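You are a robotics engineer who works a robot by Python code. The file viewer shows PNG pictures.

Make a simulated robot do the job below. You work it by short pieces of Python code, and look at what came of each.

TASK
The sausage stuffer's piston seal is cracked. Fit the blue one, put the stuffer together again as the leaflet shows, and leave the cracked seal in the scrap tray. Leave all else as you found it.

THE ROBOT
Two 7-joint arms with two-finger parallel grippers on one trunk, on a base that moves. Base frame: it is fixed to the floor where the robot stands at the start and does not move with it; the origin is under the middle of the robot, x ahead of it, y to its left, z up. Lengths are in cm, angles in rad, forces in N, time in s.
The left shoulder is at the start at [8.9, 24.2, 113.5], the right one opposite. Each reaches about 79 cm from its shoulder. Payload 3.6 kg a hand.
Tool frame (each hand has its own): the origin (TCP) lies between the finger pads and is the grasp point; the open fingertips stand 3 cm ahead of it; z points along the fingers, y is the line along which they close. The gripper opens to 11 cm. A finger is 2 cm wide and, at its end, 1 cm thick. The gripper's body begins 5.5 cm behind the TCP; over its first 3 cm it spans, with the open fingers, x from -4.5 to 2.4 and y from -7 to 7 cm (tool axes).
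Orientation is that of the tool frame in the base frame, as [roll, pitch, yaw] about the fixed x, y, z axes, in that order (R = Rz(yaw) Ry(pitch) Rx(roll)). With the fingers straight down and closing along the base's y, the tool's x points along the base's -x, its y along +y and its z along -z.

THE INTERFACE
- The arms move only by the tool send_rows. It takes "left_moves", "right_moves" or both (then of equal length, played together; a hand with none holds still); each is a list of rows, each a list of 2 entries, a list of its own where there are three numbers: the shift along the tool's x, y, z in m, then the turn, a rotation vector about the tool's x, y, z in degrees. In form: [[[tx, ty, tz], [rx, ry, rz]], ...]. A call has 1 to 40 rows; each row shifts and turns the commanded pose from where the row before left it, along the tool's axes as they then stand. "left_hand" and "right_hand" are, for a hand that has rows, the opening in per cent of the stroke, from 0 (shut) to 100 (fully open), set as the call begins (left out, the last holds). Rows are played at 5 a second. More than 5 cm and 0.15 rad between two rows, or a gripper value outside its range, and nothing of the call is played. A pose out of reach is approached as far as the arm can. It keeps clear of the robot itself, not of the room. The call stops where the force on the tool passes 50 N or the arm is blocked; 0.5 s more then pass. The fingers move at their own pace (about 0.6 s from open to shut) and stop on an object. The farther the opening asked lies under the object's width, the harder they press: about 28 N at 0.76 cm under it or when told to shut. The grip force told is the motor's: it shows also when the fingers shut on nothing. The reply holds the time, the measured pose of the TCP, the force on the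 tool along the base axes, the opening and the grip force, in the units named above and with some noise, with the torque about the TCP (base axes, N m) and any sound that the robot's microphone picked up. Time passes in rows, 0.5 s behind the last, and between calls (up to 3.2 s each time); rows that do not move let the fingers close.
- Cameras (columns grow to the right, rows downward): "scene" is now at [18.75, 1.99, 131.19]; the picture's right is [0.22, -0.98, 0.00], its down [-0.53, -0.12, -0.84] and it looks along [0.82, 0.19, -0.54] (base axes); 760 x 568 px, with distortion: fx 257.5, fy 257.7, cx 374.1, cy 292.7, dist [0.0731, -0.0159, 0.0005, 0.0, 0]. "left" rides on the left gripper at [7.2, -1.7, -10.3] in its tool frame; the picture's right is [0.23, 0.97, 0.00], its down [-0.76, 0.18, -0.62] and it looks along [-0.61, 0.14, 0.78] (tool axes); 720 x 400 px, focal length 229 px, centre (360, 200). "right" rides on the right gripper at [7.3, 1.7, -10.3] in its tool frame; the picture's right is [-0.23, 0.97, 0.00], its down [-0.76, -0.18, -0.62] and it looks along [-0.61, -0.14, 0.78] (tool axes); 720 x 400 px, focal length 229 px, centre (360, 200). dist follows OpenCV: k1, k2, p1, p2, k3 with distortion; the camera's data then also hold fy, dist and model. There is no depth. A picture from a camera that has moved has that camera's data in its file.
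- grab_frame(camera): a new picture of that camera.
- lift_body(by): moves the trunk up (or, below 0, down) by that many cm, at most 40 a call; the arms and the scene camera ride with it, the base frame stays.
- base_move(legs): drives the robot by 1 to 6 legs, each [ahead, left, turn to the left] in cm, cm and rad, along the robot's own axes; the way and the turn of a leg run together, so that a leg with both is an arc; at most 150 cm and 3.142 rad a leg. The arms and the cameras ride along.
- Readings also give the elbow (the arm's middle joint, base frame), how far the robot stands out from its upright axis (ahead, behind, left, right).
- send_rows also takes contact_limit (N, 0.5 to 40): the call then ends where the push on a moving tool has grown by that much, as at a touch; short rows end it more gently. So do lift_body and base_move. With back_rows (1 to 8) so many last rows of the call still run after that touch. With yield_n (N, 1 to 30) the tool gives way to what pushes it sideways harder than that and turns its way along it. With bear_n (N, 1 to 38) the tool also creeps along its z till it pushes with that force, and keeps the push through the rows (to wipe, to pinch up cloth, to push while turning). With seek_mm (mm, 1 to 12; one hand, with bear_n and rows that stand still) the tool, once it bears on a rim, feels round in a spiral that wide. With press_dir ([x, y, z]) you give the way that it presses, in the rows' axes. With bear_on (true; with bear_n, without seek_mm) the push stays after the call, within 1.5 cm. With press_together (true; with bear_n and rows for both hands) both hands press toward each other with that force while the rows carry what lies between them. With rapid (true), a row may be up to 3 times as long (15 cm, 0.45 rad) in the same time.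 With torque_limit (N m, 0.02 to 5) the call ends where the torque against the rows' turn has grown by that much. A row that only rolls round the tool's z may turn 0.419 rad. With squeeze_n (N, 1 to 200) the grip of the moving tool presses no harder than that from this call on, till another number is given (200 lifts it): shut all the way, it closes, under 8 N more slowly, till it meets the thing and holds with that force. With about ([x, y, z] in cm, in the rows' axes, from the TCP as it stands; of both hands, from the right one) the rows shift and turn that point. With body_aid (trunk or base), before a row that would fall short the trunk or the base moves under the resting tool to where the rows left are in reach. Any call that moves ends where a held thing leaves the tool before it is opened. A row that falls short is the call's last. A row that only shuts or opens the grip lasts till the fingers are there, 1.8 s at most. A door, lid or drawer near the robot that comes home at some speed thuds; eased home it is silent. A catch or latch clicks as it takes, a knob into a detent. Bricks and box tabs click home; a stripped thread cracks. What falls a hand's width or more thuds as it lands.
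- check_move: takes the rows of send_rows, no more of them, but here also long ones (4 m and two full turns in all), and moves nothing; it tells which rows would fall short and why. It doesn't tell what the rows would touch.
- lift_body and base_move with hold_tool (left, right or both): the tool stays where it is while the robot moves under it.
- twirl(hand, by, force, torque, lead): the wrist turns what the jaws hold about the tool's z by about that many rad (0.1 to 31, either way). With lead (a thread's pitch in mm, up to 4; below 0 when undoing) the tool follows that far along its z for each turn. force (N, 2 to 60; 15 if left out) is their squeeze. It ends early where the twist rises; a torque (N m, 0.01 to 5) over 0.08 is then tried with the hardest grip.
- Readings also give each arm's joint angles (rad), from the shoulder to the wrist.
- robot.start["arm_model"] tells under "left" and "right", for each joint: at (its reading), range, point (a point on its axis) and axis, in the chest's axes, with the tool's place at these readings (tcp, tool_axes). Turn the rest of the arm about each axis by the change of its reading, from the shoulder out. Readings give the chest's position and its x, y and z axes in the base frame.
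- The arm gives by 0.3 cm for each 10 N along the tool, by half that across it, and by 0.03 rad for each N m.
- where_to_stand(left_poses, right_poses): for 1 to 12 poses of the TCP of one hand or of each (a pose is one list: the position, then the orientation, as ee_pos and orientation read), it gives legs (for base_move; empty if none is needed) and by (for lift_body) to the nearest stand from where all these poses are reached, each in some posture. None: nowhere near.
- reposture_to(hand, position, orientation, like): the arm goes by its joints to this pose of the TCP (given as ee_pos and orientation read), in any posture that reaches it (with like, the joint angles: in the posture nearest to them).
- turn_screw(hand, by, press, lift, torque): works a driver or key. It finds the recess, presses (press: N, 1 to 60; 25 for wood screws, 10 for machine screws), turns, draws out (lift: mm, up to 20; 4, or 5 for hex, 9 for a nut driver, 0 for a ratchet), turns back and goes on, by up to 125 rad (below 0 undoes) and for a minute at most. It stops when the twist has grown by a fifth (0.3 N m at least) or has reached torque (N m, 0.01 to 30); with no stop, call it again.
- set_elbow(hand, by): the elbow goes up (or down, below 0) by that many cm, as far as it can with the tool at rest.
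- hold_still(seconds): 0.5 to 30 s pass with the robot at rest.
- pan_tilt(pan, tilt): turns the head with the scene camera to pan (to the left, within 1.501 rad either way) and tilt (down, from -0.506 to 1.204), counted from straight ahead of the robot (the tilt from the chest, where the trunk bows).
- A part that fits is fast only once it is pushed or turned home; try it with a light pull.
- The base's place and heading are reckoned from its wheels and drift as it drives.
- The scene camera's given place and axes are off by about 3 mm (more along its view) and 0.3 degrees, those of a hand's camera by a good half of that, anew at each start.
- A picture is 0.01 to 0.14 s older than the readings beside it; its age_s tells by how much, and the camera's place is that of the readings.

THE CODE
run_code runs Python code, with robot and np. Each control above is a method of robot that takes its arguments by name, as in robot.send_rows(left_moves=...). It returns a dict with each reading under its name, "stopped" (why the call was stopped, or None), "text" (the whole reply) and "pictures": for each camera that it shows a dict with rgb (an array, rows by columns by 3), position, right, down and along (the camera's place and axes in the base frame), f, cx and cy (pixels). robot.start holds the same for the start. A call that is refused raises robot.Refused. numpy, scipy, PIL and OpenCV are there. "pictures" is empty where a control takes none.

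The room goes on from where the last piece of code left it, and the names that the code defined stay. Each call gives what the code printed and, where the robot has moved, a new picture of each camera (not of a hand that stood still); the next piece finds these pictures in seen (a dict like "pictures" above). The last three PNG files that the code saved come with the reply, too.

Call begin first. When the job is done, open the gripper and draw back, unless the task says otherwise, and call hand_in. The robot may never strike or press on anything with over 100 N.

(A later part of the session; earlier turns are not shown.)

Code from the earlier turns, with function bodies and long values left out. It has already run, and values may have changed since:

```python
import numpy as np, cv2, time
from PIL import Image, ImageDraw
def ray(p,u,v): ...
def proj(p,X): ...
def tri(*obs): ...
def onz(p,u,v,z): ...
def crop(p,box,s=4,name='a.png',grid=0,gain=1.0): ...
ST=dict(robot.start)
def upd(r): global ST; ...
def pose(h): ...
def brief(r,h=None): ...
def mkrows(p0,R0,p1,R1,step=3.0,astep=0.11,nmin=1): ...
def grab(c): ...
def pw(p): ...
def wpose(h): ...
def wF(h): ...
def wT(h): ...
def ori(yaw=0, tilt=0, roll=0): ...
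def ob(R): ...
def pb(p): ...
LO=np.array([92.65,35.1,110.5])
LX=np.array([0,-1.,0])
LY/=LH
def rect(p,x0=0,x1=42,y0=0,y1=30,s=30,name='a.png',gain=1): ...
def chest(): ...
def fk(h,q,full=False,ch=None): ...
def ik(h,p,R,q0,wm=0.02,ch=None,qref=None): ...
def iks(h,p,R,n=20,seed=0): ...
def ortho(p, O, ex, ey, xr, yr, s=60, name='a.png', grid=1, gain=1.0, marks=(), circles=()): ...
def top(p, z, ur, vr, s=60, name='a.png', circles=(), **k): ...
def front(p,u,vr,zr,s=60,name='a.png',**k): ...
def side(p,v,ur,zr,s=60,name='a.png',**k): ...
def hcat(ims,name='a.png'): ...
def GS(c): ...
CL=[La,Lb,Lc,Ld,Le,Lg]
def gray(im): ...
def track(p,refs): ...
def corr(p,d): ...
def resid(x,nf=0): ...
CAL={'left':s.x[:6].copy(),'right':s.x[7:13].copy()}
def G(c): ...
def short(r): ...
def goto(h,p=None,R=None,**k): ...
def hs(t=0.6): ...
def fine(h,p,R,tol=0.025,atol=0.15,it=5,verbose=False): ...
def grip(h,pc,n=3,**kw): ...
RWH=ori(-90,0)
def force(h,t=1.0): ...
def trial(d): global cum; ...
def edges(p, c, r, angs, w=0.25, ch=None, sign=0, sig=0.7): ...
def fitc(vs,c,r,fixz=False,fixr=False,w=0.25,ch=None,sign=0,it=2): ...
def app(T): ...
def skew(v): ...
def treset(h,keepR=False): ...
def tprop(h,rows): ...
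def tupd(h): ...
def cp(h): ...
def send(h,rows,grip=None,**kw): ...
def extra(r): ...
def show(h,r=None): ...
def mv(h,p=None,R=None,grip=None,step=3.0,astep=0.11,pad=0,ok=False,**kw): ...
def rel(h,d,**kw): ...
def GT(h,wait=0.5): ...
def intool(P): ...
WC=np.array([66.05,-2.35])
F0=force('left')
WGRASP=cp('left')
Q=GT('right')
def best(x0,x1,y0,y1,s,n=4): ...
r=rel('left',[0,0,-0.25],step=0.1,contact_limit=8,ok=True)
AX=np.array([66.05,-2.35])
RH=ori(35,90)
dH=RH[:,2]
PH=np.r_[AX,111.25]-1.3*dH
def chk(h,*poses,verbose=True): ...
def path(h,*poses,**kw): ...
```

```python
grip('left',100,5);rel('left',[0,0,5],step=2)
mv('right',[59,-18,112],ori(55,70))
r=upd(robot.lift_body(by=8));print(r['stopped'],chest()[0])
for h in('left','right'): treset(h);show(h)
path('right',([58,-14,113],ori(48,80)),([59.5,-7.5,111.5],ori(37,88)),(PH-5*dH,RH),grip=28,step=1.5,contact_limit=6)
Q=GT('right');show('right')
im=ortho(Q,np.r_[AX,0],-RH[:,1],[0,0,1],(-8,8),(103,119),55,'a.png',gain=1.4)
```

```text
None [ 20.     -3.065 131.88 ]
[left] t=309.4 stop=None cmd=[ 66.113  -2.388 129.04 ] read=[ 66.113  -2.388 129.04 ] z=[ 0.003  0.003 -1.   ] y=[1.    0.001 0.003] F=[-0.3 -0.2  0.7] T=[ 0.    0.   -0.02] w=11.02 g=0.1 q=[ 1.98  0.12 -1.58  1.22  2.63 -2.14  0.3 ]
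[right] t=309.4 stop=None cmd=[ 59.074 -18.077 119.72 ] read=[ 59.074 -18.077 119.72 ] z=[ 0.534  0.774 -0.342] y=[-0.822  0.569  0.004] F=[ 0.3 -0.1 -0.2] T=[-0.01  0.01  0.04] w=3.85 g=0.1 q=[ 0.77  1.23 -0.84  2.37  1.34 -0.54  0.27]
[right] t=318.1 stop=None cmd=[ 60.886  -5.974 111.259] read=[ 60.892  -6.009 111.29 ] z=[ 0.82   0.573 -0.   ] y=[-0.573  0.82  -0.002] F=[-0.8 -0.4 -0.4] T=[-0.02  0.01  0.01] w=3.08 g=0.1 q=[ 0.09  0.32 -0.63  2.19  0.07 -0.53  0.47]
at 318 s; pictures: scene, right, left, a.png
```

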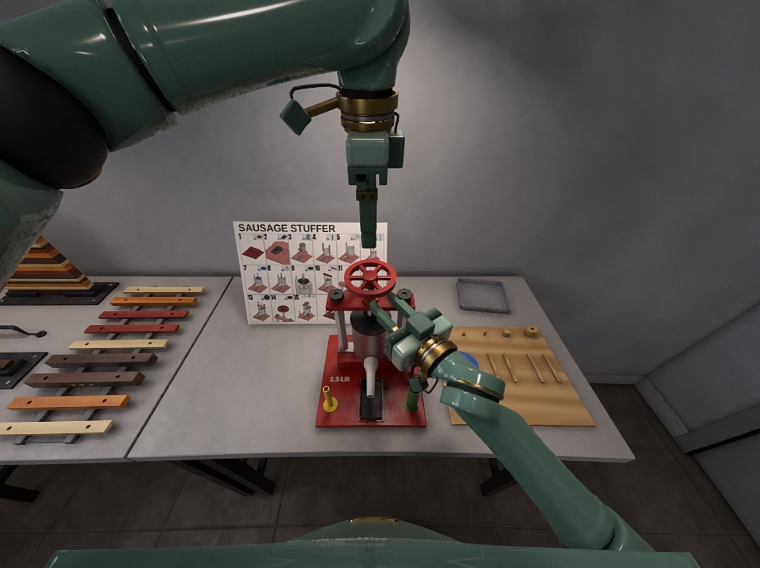

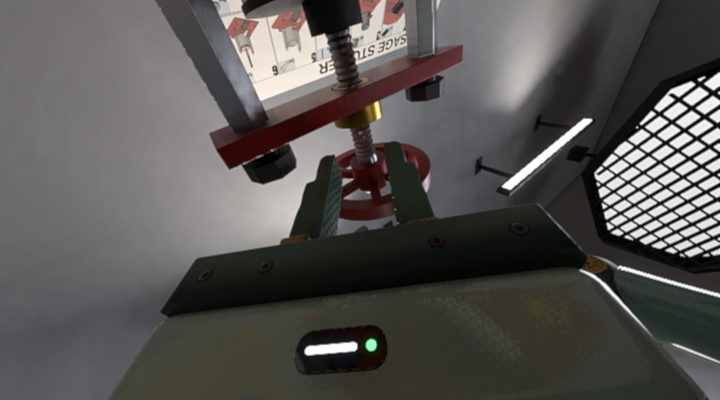

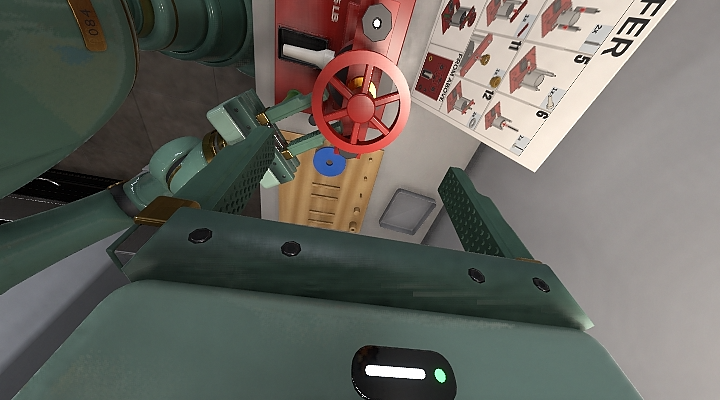

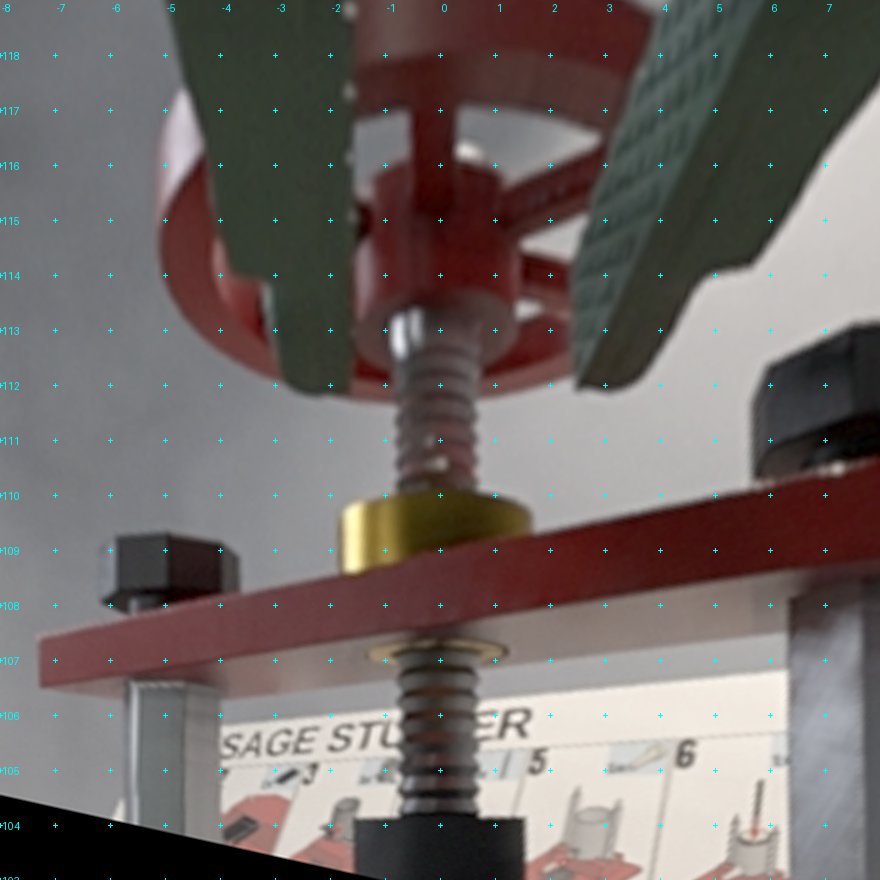

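```python
PH=PH+0.05*RH[:,1]
mv('right',PH,RH,step=1,contact_limit=4)
FR0=force('right')
r=grip('right',0,8,squeeze_n=200);show('right');print(force('right')-FR0)
mv('left',[*WC,120],RWH)
mv('left',[*WC,116.2],RWH,step=1,contact_limit=5)
F0=force('left')
r=grip('left',80,8,squeeze_n=200);show('left');print(force('left')-F0)
WGRASP=cp('left');TW0=GT('left');Q0=GT('right',0)
r=rel('left',[0,0,1.0],step=0.1,contact_limit=12,ok=True);show('left',r);print(force('left')-F0,force('right')-FR0);show('right')
Q=GT('right')
hcat([ortho(q,np.r_[AX,0],-RH[:,1],[0,0,1],(-5,5),(103,119),55,None,gain=1.4) for q in(Q0,Q)])
```

```text
[right] t=323.4 stop=None cmd=[ 64.98   -3.059 111.237] read=[ 64.932  -3.143 111.19 ] z=[0.818 0.575 0.004] y=[-0.575  0.818  0.001] F=[-0.4  2.2  3.2] T=[-0.06 -0.04 -0.01] w=1.55 g=28.0 q=[ 0.21  0.22 -0.65  2.02  0.08 -0.52  0.45]
[-0.276  0.926  2.17 ]
[left] t=330.5 stop=None cmd=[ 66.016  -2.362 116.216] read=[ 66.029  -2.24  116.22 ] z=[ 0.001 -0.007 -1.   ] y=[1.    0.001 0.001] F=[ 2.4 -1.2  0.9] T=[-0.06  0.03  0.01] w=9.9 g=28.1 q=[ 1.72  0.18 -1.6   1.39  2.28 -1.91  0.26]
[ 2.54  -0.985  0.22 ]
    heard : pop
[left] t=334.4 stop=None cmd=[ 65.995  -2.372 117.195] read=[ 65.911  -2.405 117.12 ] z=[ 0.003 -0.005 -1.   ] y=[1.    0.    0.003] F=[ 1.6 -0.5 -1.9] T=[-0.   -0.04  0.01] w=9.9 g=27.7 q=[ 1.74  0.18 -1.6   1.39  2.3  -1.92  0.26]
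    heard : pop
[ 1.579 -0.328 -2.03 ] [-0.392  0.688  2.75 ]
[right] t=336.4 stop=None cmd=[ 64.98   -3.059 111.237] read=[ 64.948  -3.158 111.19 ] z=[0.818 0.574 0.006] y=[-0.575  0.818  0.001] F=[-0.9  1.3  2.1] T=[-0.07 -0.11  0.02] w=1.55 g=28.3 q=[ 0.21  0.22 -0.65  2.02  0.08 -0.52  0.45]
at 337 s; pictures: scene, right, left, a.png
```

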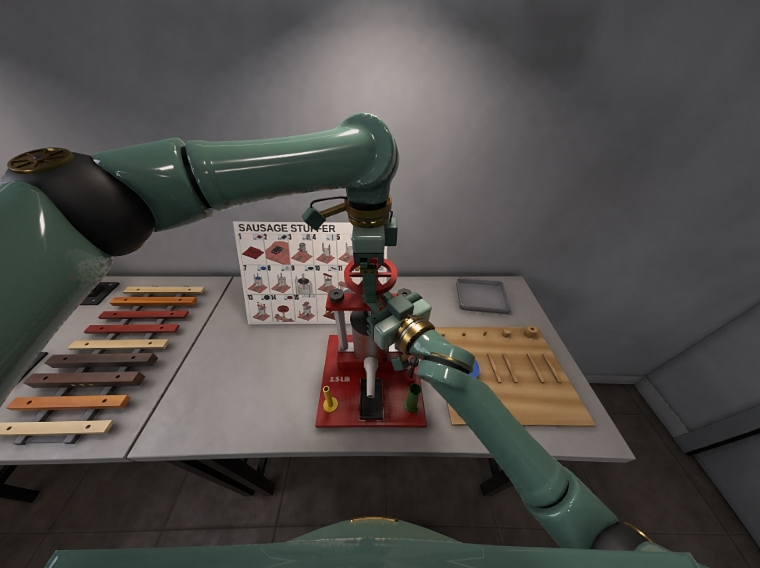

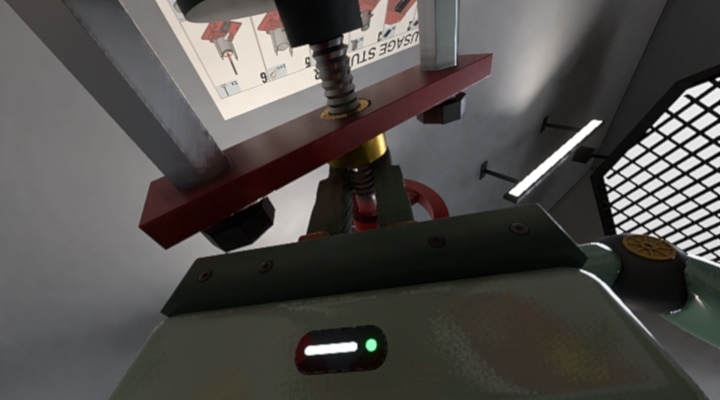

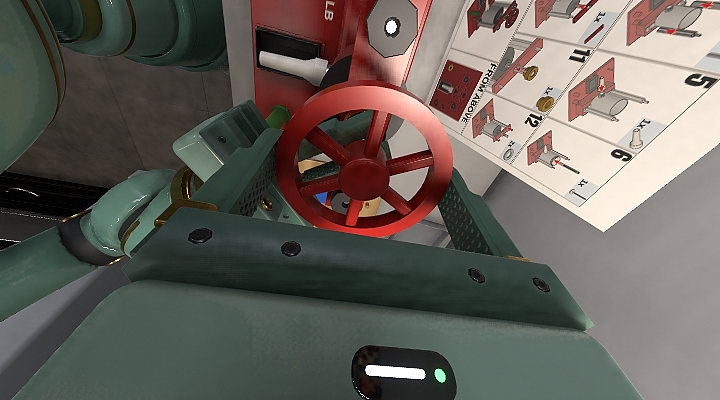

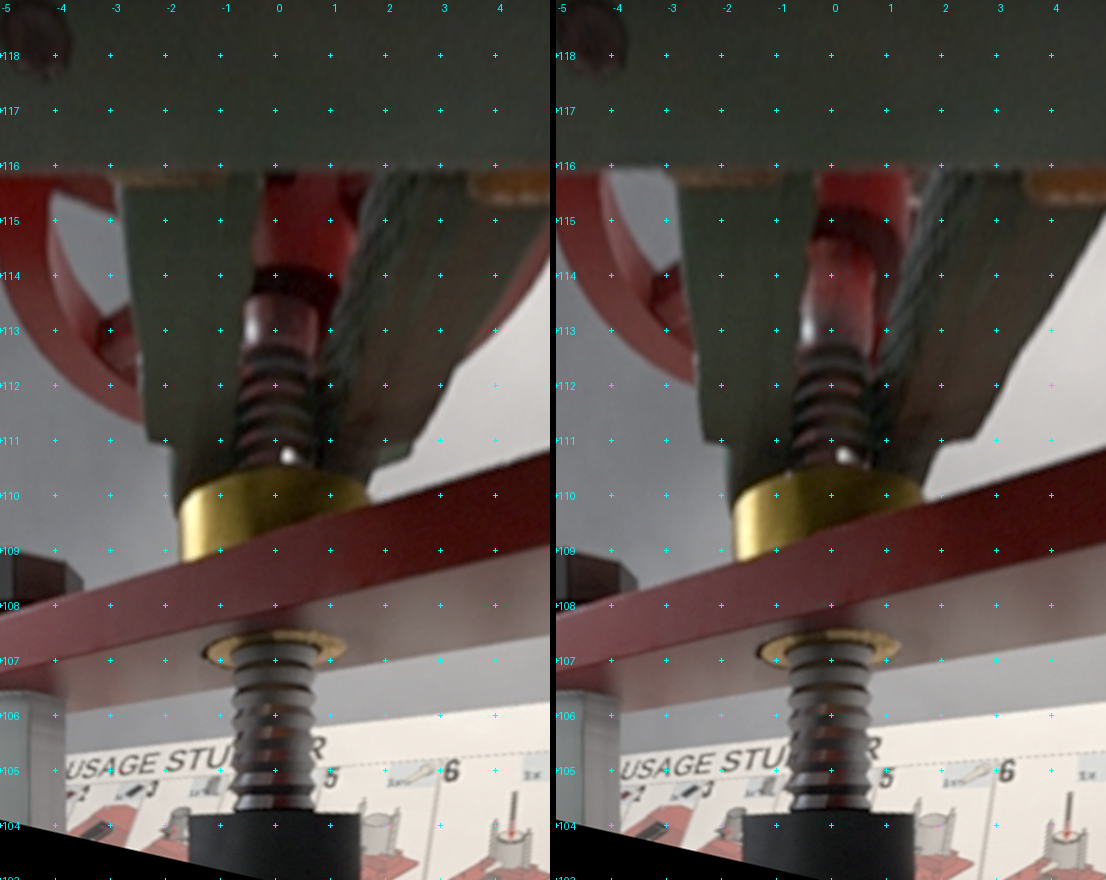

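```python
r=rel('left',[0,0,3.5],step=0.4,contact_limit=8,ok=True);show('left',r);print(force('left')-F0)
TW1=GT('left')
grip('right',28,5)
mv('right',PH-5*dH,RH,step=1)
Q=GT('right');ortho(Q,np.r_[AX,0],-RH[:,1],[0,0,1],(-6,6),(107,121),70,'a.png',gain=1.5)
print(fitc([(intool(TW1),np.r_[0:360:4])],[0,0,1.0],5.0,fixr=True,ch=(1,-.5,-.5),sign=-1,w=0.4,it=3))
print(fitc([(intool(TW0),np.r_[0:360:4])],[0,0,1.0],5.0,fixr=True,ch=(1,-.5,-.5),sign=-1,w=0.4,it=3))
```

```text
[left] t=339.2 stop=None cmd=[ 66.034  -2.369 120.719] read=[ 66.184  -2.355 120.81 ] z=[ 0.001 -0.005 -1.   ] y=[1.    0.    0.001] F=[ 0.7 -0.4 -0.6] T=[ 0.02 -0.01  0.  ] w=9.9 g=27.9 q=[ 1.81  0.17 -1.58  1.35  2.4  -1.98  0.27]
[ 0.089 -0.47  -1.58 ]
(array([-0.024, -0.007,  0.977]), 5.0, 0.014, 85)
(array([-0.021, -0.018,  0.962]), 5.0, 0.012, 85)
at 344 s; pictures: scene, right, left, a.png
```

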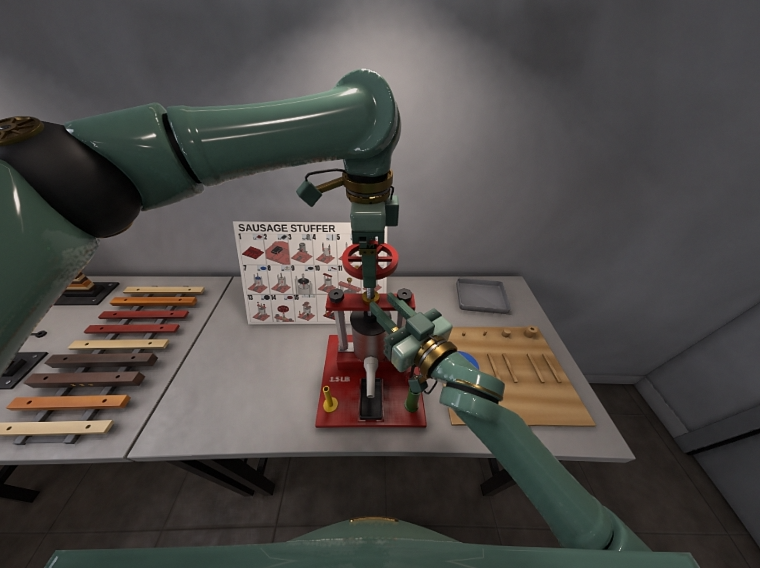

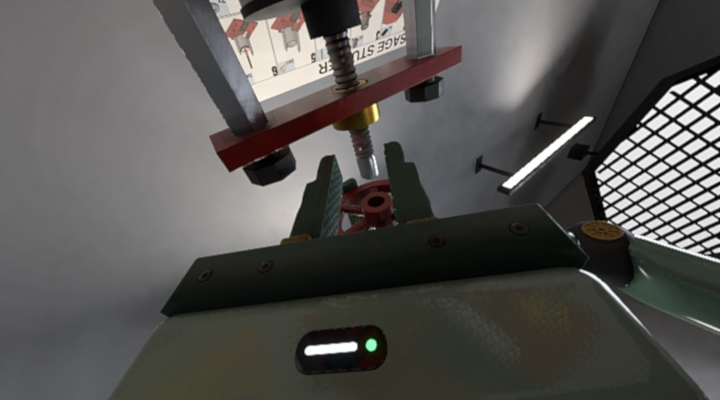

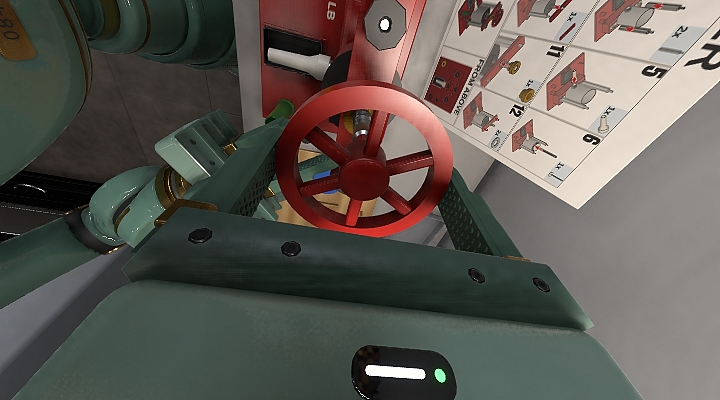

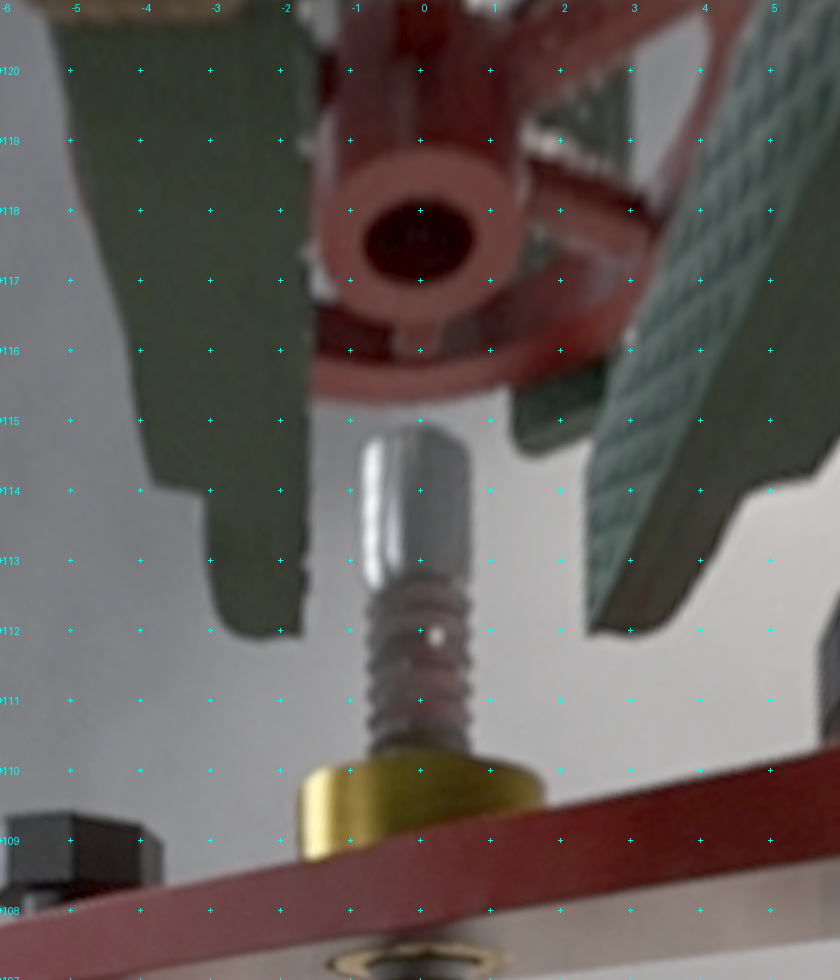

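```python
WP=np.array([67,36.])
path('left',([66,10,123],RWH),([*WP,118],RWH),([*WP,90],RWH))
r=mv('left',[*WP,87.0],RWH,step=0.25,contact_limit=3,ok=True);show('left',r);print(force('left'))
```

```text
[left] t=353.0 stop=None cmd=[66.999 35.957 87.059] read=[66.996 35.865 87.19 ] z=[-0.004  0.    -1.   ] y=[ 1.    -0.001 -0.004] F=[-0.5  0.5  2. ] T=[-0.05 -0.04 -0.01] w=9.9 g=27.8 q=[ 1.05  0.81 -1.47  1.11  1.71 -1.32 -0.86]
[0.651 0.029 1.05 ]
at 354 s; pictures: scene, left
```

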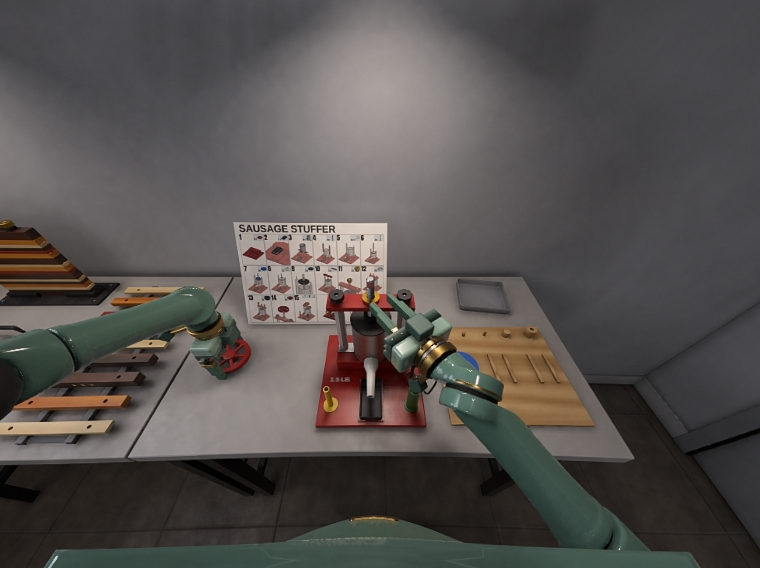

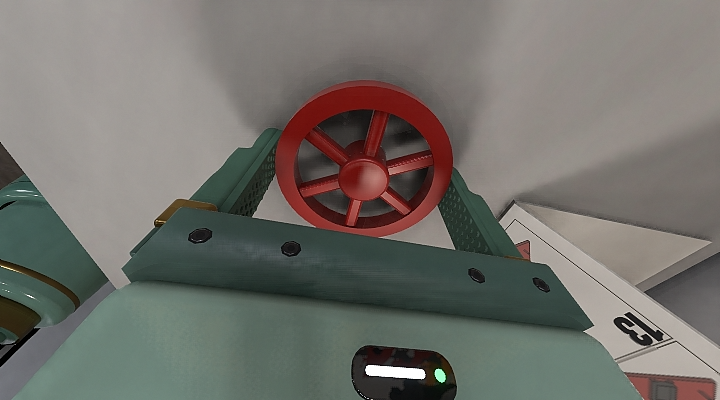

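```python
PLACE={'wheel':cp('left')}
grip('left',100,5);rel('left',[0,0,5],step=1)
path('right',([59.5,-7.5,111.5],ori(37,88)),([57,-12,113],ori(45,75)),grip=100)
KL=np.array([66.1,4.5]);KR=np.array([66.05,-9.15])
RK=ori(-90,0)
path('left',([66,32,119],RK),([*KL,119],RK),grip=45)
K1=GT('left')
mv('left',[*KL,115],RK);K2=GT('left')
mv('left',[*KL,115],ori(0,0));K3=GT('left')
hcat([top(K,110.05,(63,69),(1.5,7.5),75,None,grid=0.5,gain=1.4) for K in(K1,K2,K3)])
```

```text
at 371 s; pictures: scene, right, left, a.png
```

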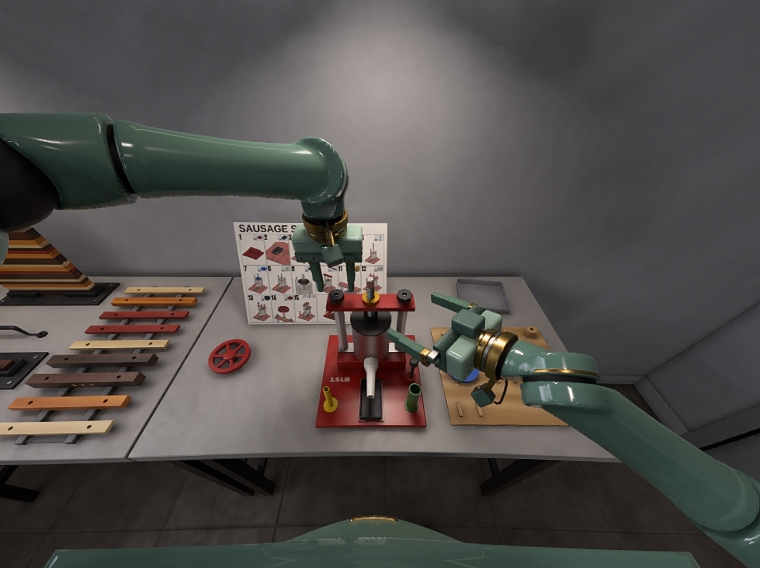

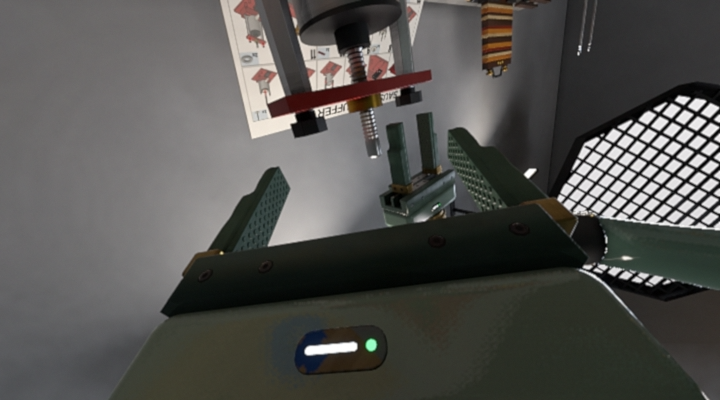

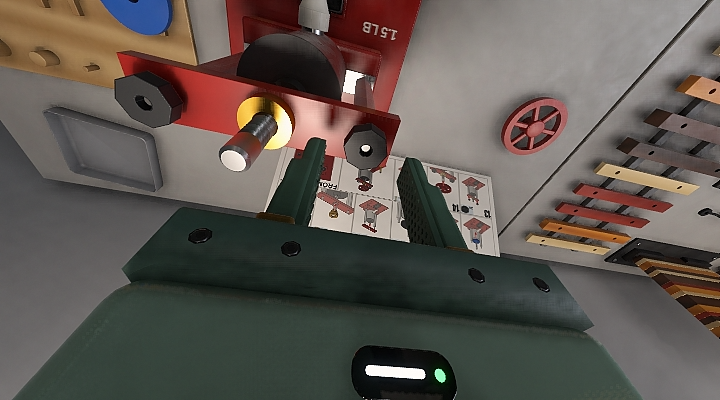

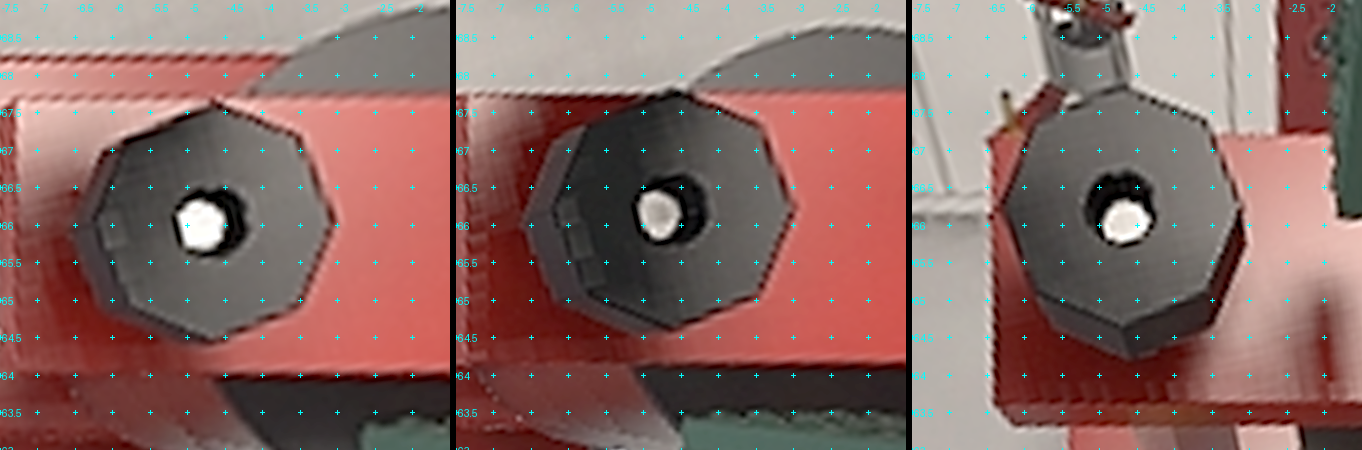

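```python
KL=np.array([66.15,4.68])
RK=ori(-112.5,0)
mv('left',[*KL,114.5],ori(-60,0));mv('left',[*KL,113.5],RK)
mv('left',[*KL,111.8],RK,step=0.6,contact_limit=4)
K=GT('left');F0=force('left')
im1=top(K,110.2,(63,69),(1.5,7.5),75,None,grid=0.5,gain=1.4,circles=[(*cp('left')[0][:2],1.6),(*cp('left')[0][:2],0.46)])
grip('left',15,8,squeeze_n=20);show('left');print(force('left')-F0)
K=GT('left')
im2=top(K,110.2,(63,69),(1.5,7.5),75,None,grid=0.5,gain=1.4,circles=[(*cp('left')[0][:2],1.6),(*cp('left')[0][:2],0.46)])
hcat([im1,im2])
p0=cp('left')[0]
r=rel('left',[0,0,0.3],step=0.1,contact_limit=6,ok=True);show('left',r);print(force('left')-F0)
```

```text
[left] t=380.5 stop=None cmd=[ 66.09    4.684 111.803] read=[ 65.956   4.695 111.83 ] z=[-0.002 -0.001 -1.   ] y=[ 0.923 -0.385 -0.002] F=[-1.4 -1.9  0.8] T=[-0.03 -0.01  0.  ] w=2.9 g=16.4 q=[ 1.56  0.38 -1.52  1.54  2.14 -1.94 -0.17]
[-0.821 -2.471  0.75 ]
[left] t=382.8 stop=None cmd=[ 66.09    4.684 112.103] read=[ 65.956   4.695 111.83 ] z=[-0.002 -0.001 -1.   ] y=[ 0.923 -0.385 -0.002] F=[-2.2 -1.8 -3.1] T=[-0.04 -0.05  0.  ] w=2.9 g=17.1 q=[ 1.56  0.38 -1.52  1.54  2.15 -1.94 -0.17]
[-1.839 -0.316 -4.95 ]
at 384 s; pictures: scene, left, a.png
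```

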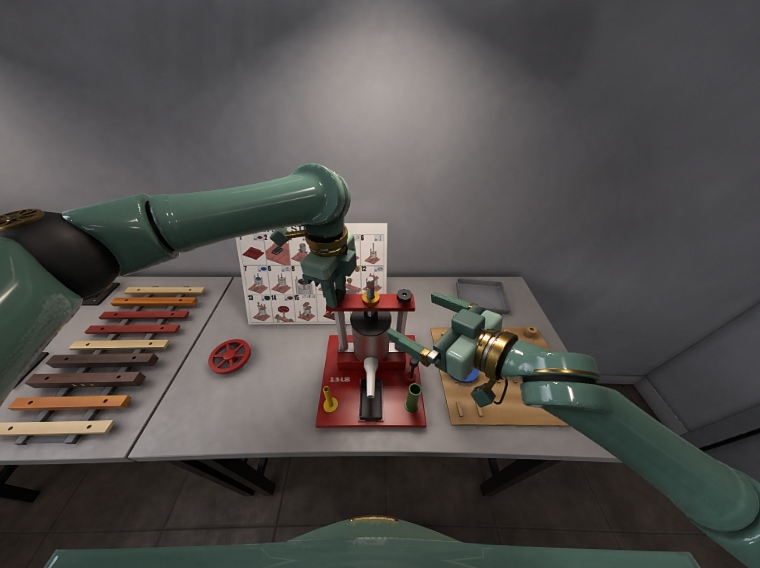

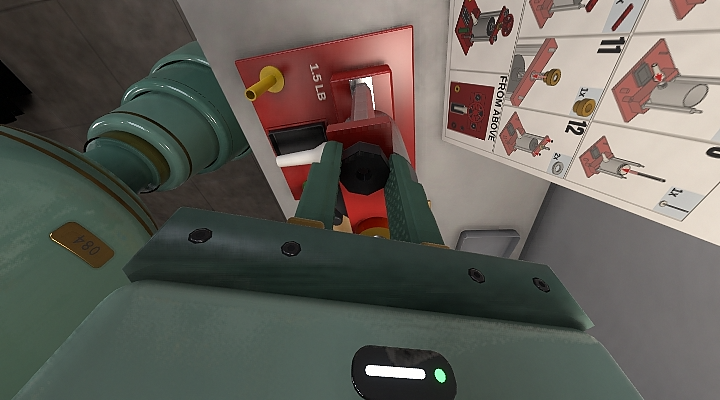

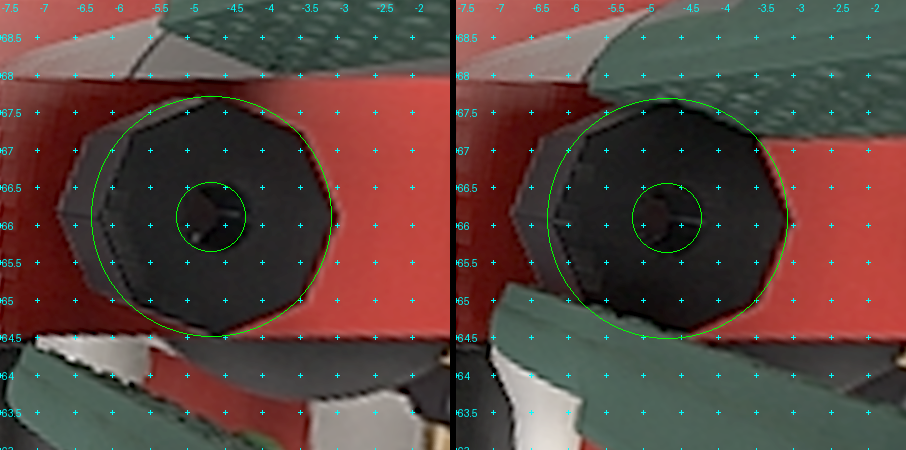

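```python
KL=np.array([66.08,4.6])
mv('left',[*KL,111.8],RK);grip('left',0,4,squeeze_n=200);print(force('left')-F0)
def roll(h,deg,dz=0,n=None,**kw):
    n=n or int(np.ceil(abs(deg)/6));return send(h,[[[0,0,dz/100/n],[0,0,deg/n]]]*n,**kw)
for i in range(8):
    r=roll('left',-4 if i<4 else -15,torque_limit=1.2);print(i,r['stopped'],wF('left').round(1),wT('left').round(2),ST['left_gripper_width'],ST['left_ee_pos'][2]);extra(r)
    if r['stopped']:break
show('left')
K=GT('left');top(K,110.2,(63,69),(1.5,7.5),75,'a.png',grid=0.5,gain=1.4)
```

```text
[-1.815  1.098  0.97 ]
0 None [-1.9  1.3  1.1] [-0.01  0.   -0.13] 2.85 111.84
1 None [-1.4  3.   1.6] [ 0.01  0.02 -0.14] 2.85 111.84
2 None [-1.   3.9  2.2] [-0.01  0.01 -0.15] 2.85 111.84
3 None [-2.5  2.3  0.9] [ 0.01 -0.01 -0.13] 2.85 111.84
4 None [-1.9  3.   2.2] [-0.01 -0.02 -0.11] 2.85 111.84
5 None [-1.8  2.   2.8] [-0.01  0.04 -0.09] 2.85 111.84
6 None [-1.6  2.9  3.8] [ 0.01  0.02 -0.03] 2.85 111.85
7 None [-2.3  3.   3.3] [-0.01  0.04 -0.04] 2.85 111.85
[left] t=392.1 stop=None cmd=[ 66.079   4.6   111.8  ] read=[ 66.048   4.576 111.85 ] z=[-0.001 -0.001 -1.   ] y=[ 0.598  0.802 -0.002] F=[-2.3  3.   3.3] T=[-0.01  0.04 -0.04] w=2.85 g=27.2 q=[ 1.73  0.37 -1.76  1.54  2.2  -1.71  1.04]
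at 393 s; pictures: scene, left, a.png
```

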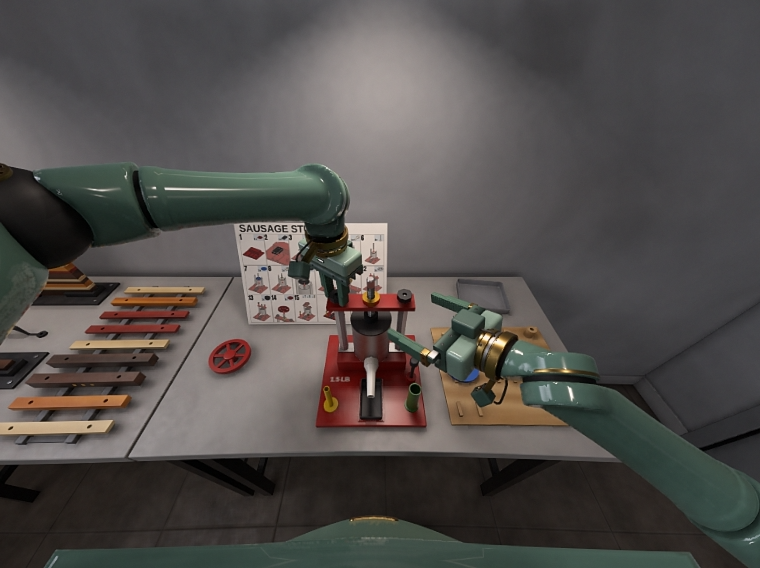

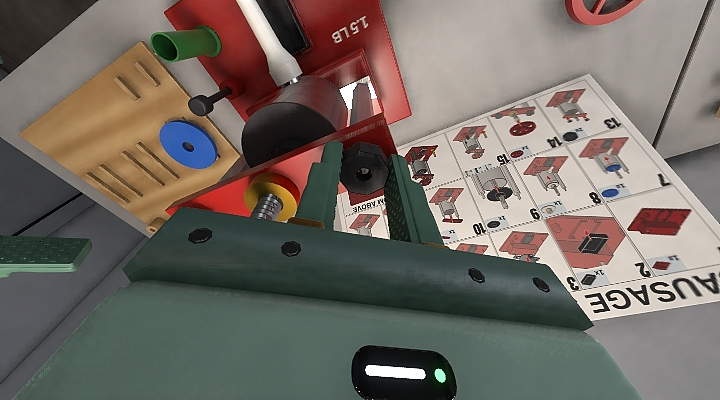

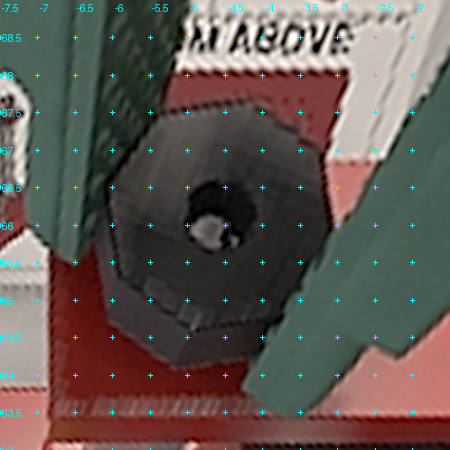

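```python
Q0=GT('right')
rel('left',[-0.04,0.06,0.1]);print(force('left')-F0)
r=upd(robot.twirl(hand='left',by=-6.28,force=15,lead=-2.0));treset('left');show('left',r)
Q=GT('right')
e=np.array([0.6,-0.8,0])
hcat([ortho(q,[66.05,4.65,0],e,[0,0,1],(-3,3),(106,113),90,None,grid=0.5,gain=1.6) for q in(Q0,Q)])
```

```text
[-1.909  1.02  -0.33 ]
[left] t=427.6 stop=None cmd=[ 66.178   4.675 111.9  ] read=[ 66.178   4.675 111.9  ] z=[-0.005  0.002 -1.   ] y=[ 0.597  0.802 -0.002] F=[-0.4 -0.4 -0.2] T=[-0.01  0.01  0.  ] w=4.52 g=0.1 q=[ 1.72  0.37 -1.75  1.54  2.2  -1.73  1.05]
    left_mean force : [-0.44, 0.05, 0.42]
    right_mean force : [-0.1, -0.08, 0.09]
    fingers rolled : -6.283
    strokes : 4
at 428 s; pictures: scene, left, a.png
```

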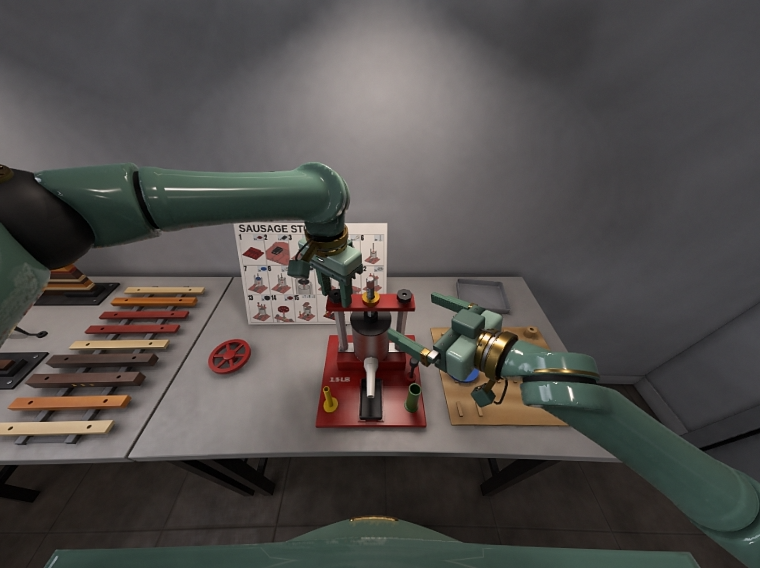

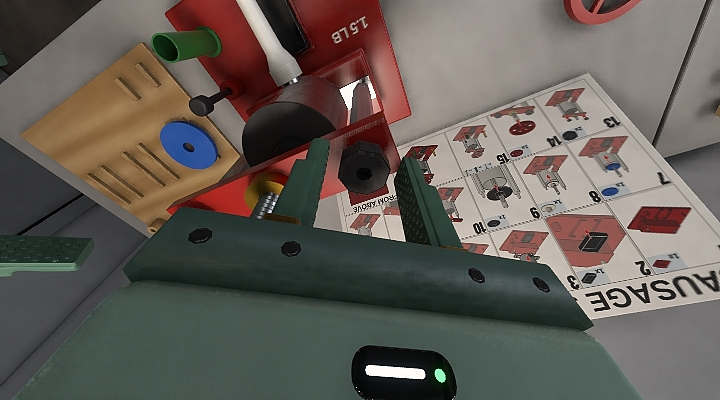

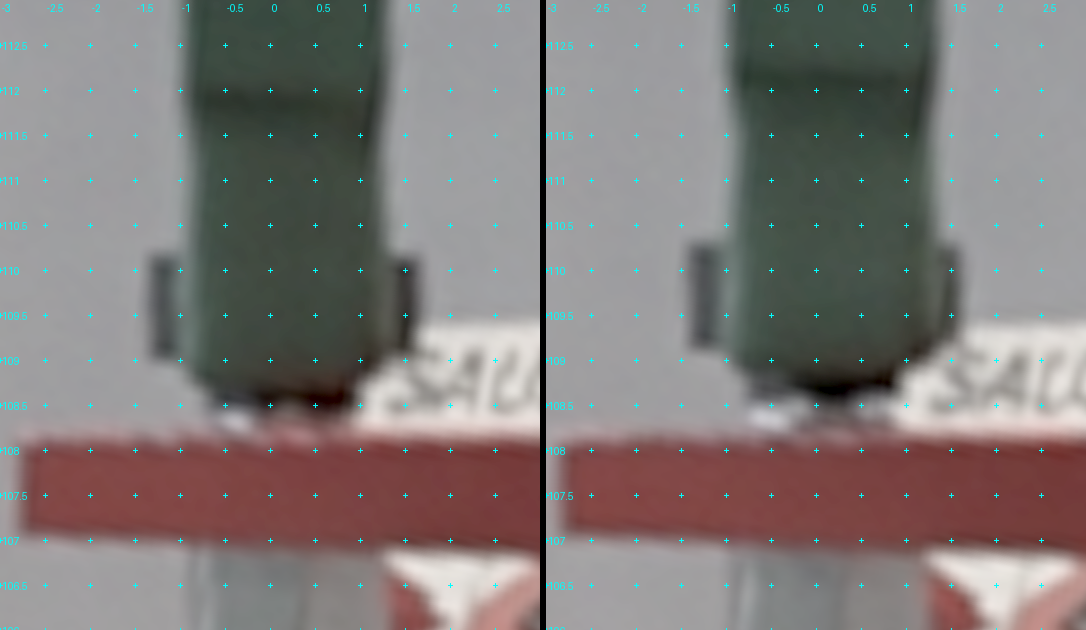

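```python
t0=time.time()
r=upd(robot.twirl(hand='left',by=-31,force=15,lead=-1.25));treset('left');show('left',r);print(time.time()-t0)
Q=GT('right')
hcat([ortho(q,[66.05,4.65,0],e,[0,0,1],(-3,3),(106,113),90,None,grid=0.5,gain=1.6) for q in(Q0,Q)])
```

```text
[left] t=499.3 stop=it has come off its thread and is still held cmd=[ 66.073   4.631 113.03 ] read=[ 66.073   4.631 113.03 ] z=[ 0.003 -0.015 -1.   ] y=[-0.995  0.101 -0.005] F=[-1.  -0.9 -0.6] T=[-0.02  0.01  0.03] w=2.92 g=13.5 q=[ 2.01  0.29 -2.13  1.56  2.37 -1.36  2.93]
    fingers rolled : -17.802
    strokes : 7
193.2023425102234
at 500 s; pictures: scene, left, a.png
```

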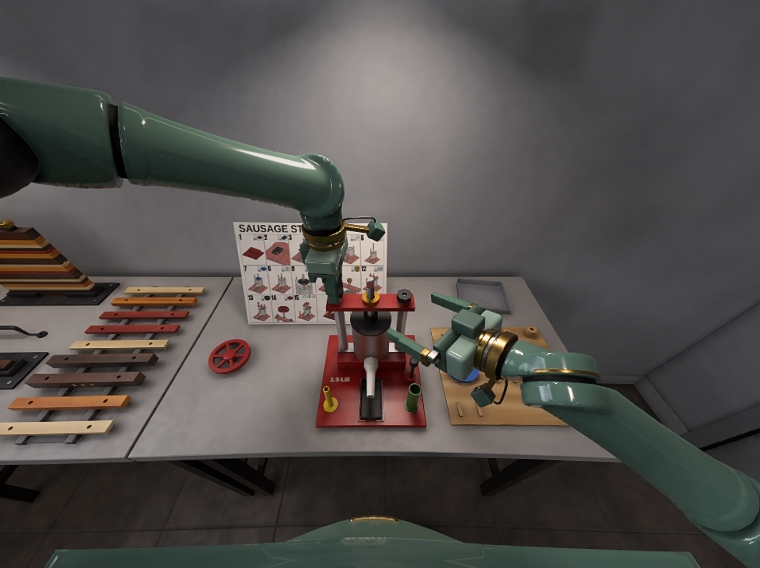

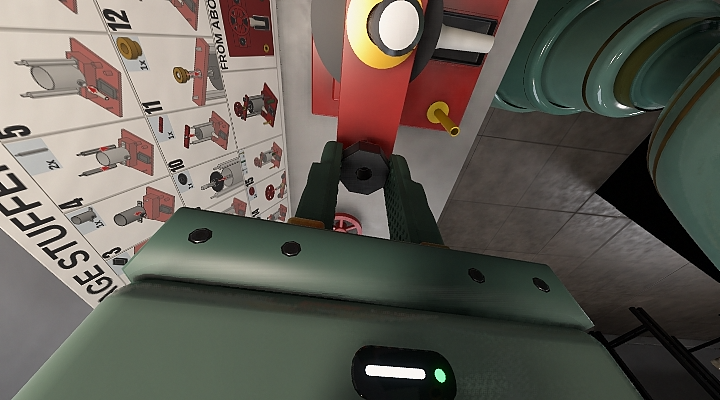

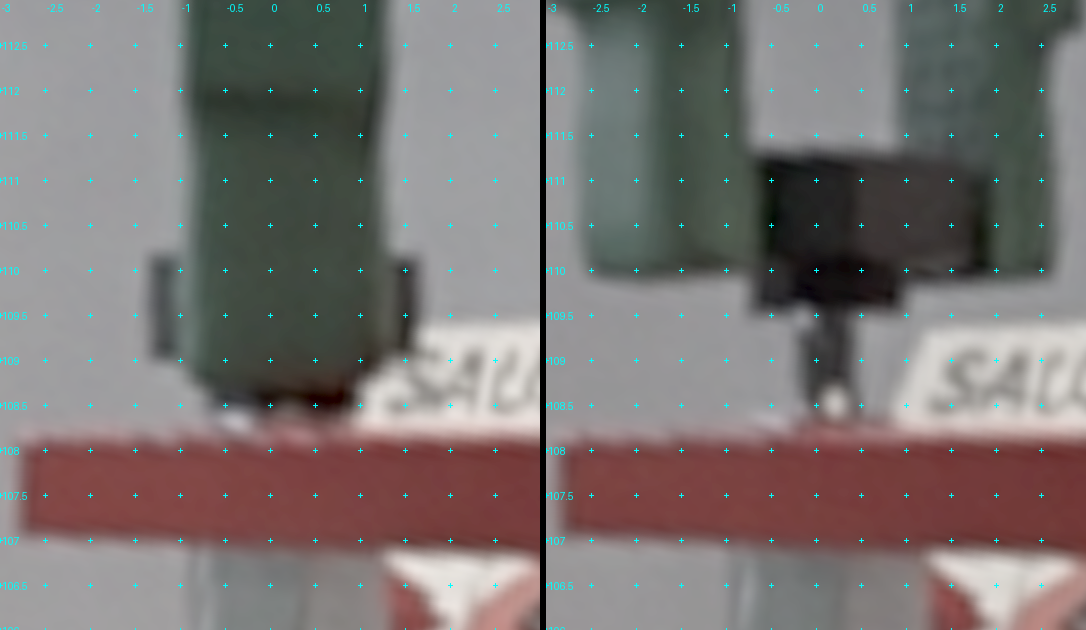

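```python
R90=ori(-90,0)
r=rel('left',[0,0,1.5],step=0.3,contact_limit=4);KH=GT('left');Q=GT('right',0)
rel('left',[0,0,4],step=2)
mv('left',[66,10,119],ori(0,0));mv('left',[67,24,112],R90)
mv('left',[67,24,89],R90)
def setdown(h,zmin,lim=2.5,step=0.2):
    p=cp(h)[0];r=mv(h,[p[0],p[1],zmin],None,step=step,contact_limit=lim,ok=True);show(h,r);return r
setdown('left',86.9)
hcat([ortho(Q,[66.05,4.65,0],e,[0,0,1],(-3,3),(106,114),90,None,grid=0.5,gain=1.6),top(intool(KH),1.7,(-3,3),(-3,3),90,None,gain=1.6,grid=0.5)])
```

```text
[left] t=513.8 stop=stopped in row 10 (left hand): the force on the tool changed by as much as was asked; the commanded pose now lies on the row's line, as far along as the tool got cmd=[67.068 24.036 87.35 ] read=[67.068 24.036 87.35 ] z=[ 0.006 -0.003 -1.   ] y=[1.    0.    0.006] F=[-0.2 -0.4  0.9] T=[ 0.05 -0.   -0.02] w=2.86 g=27.1 q=[ 1.03  0.66 -1.44  1.26  1.59 -1.42 -0.52]
    stopped in row 10 (left hand) : the force on the tool changed by as much as was asked; the commanded pose now lies on the row's line, as far along as the tool got
at 514 s; pictures: scene, left, a.png
```

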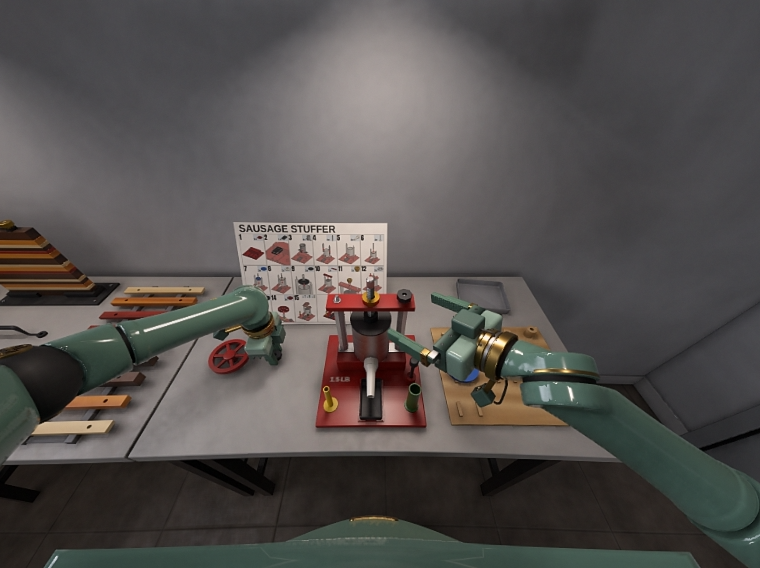

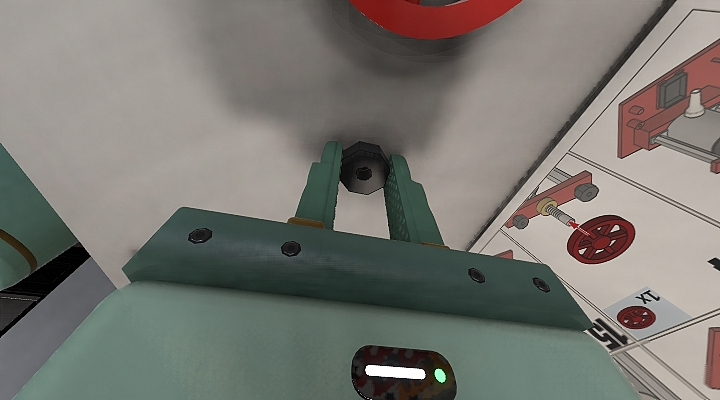

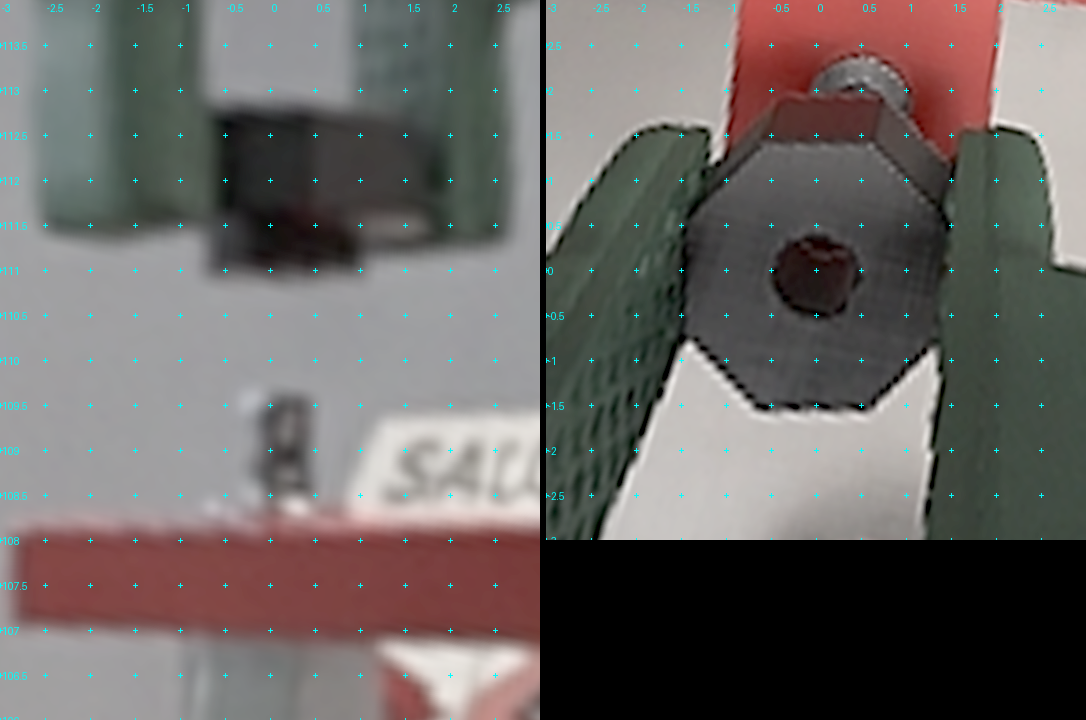

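```python
PLACE['knobL']=cp('left')
grip('left',45,5);rel('left',[0,0,4],step=1)
path('right',([57,-21,112],ori(52,68)))
path('left',([66,22,117],R90),([*KL,116],R90),([*KL,113.5],R90))
W1=GT('left')
mv('left',[*KL,113.5],ori(0,0));W2=GT('left')
KR=np.array([66.05,-9.15])
path('left',([*KL,120],ori(-20,0)),([*KR,120],ori(-45,0)),([*KR,115],ori(0,0)))
K1=GT('left')
path('left',([*KR,115],ori(-112.5,0)));K2=GT('left')
hcat([top(K,108.35,(64,68),(2.6,6.6),130,None,grid=0.5,gain=1.2) for K in(W1,W2)],'a.png')
hcat([top(K,110.2,(63,69),(-12,-6),90,None,grid=0.5,gain=1.4) for K in(K1,K2)],'b.png')
show('left')
```

```text
[left] t=536.2 stop=None cmd=[ 66.049  -9.157 115.025] read=[ 66.063  -9.165 115.1  ] z=[-0.003 -0.004 -1.   ] y=[ 0.924 -0.382 -0.002] F=[-0.6 -0.4 -0.6] T=[-0.03 -0.02 -0.03] w=4.95 g=0.0 q=[ 1.59 -0.05 -1.44  1.15  2.18 -2.06 -0.07]
at 536 s; pictures: scene, right, left, a.png, b.png
```

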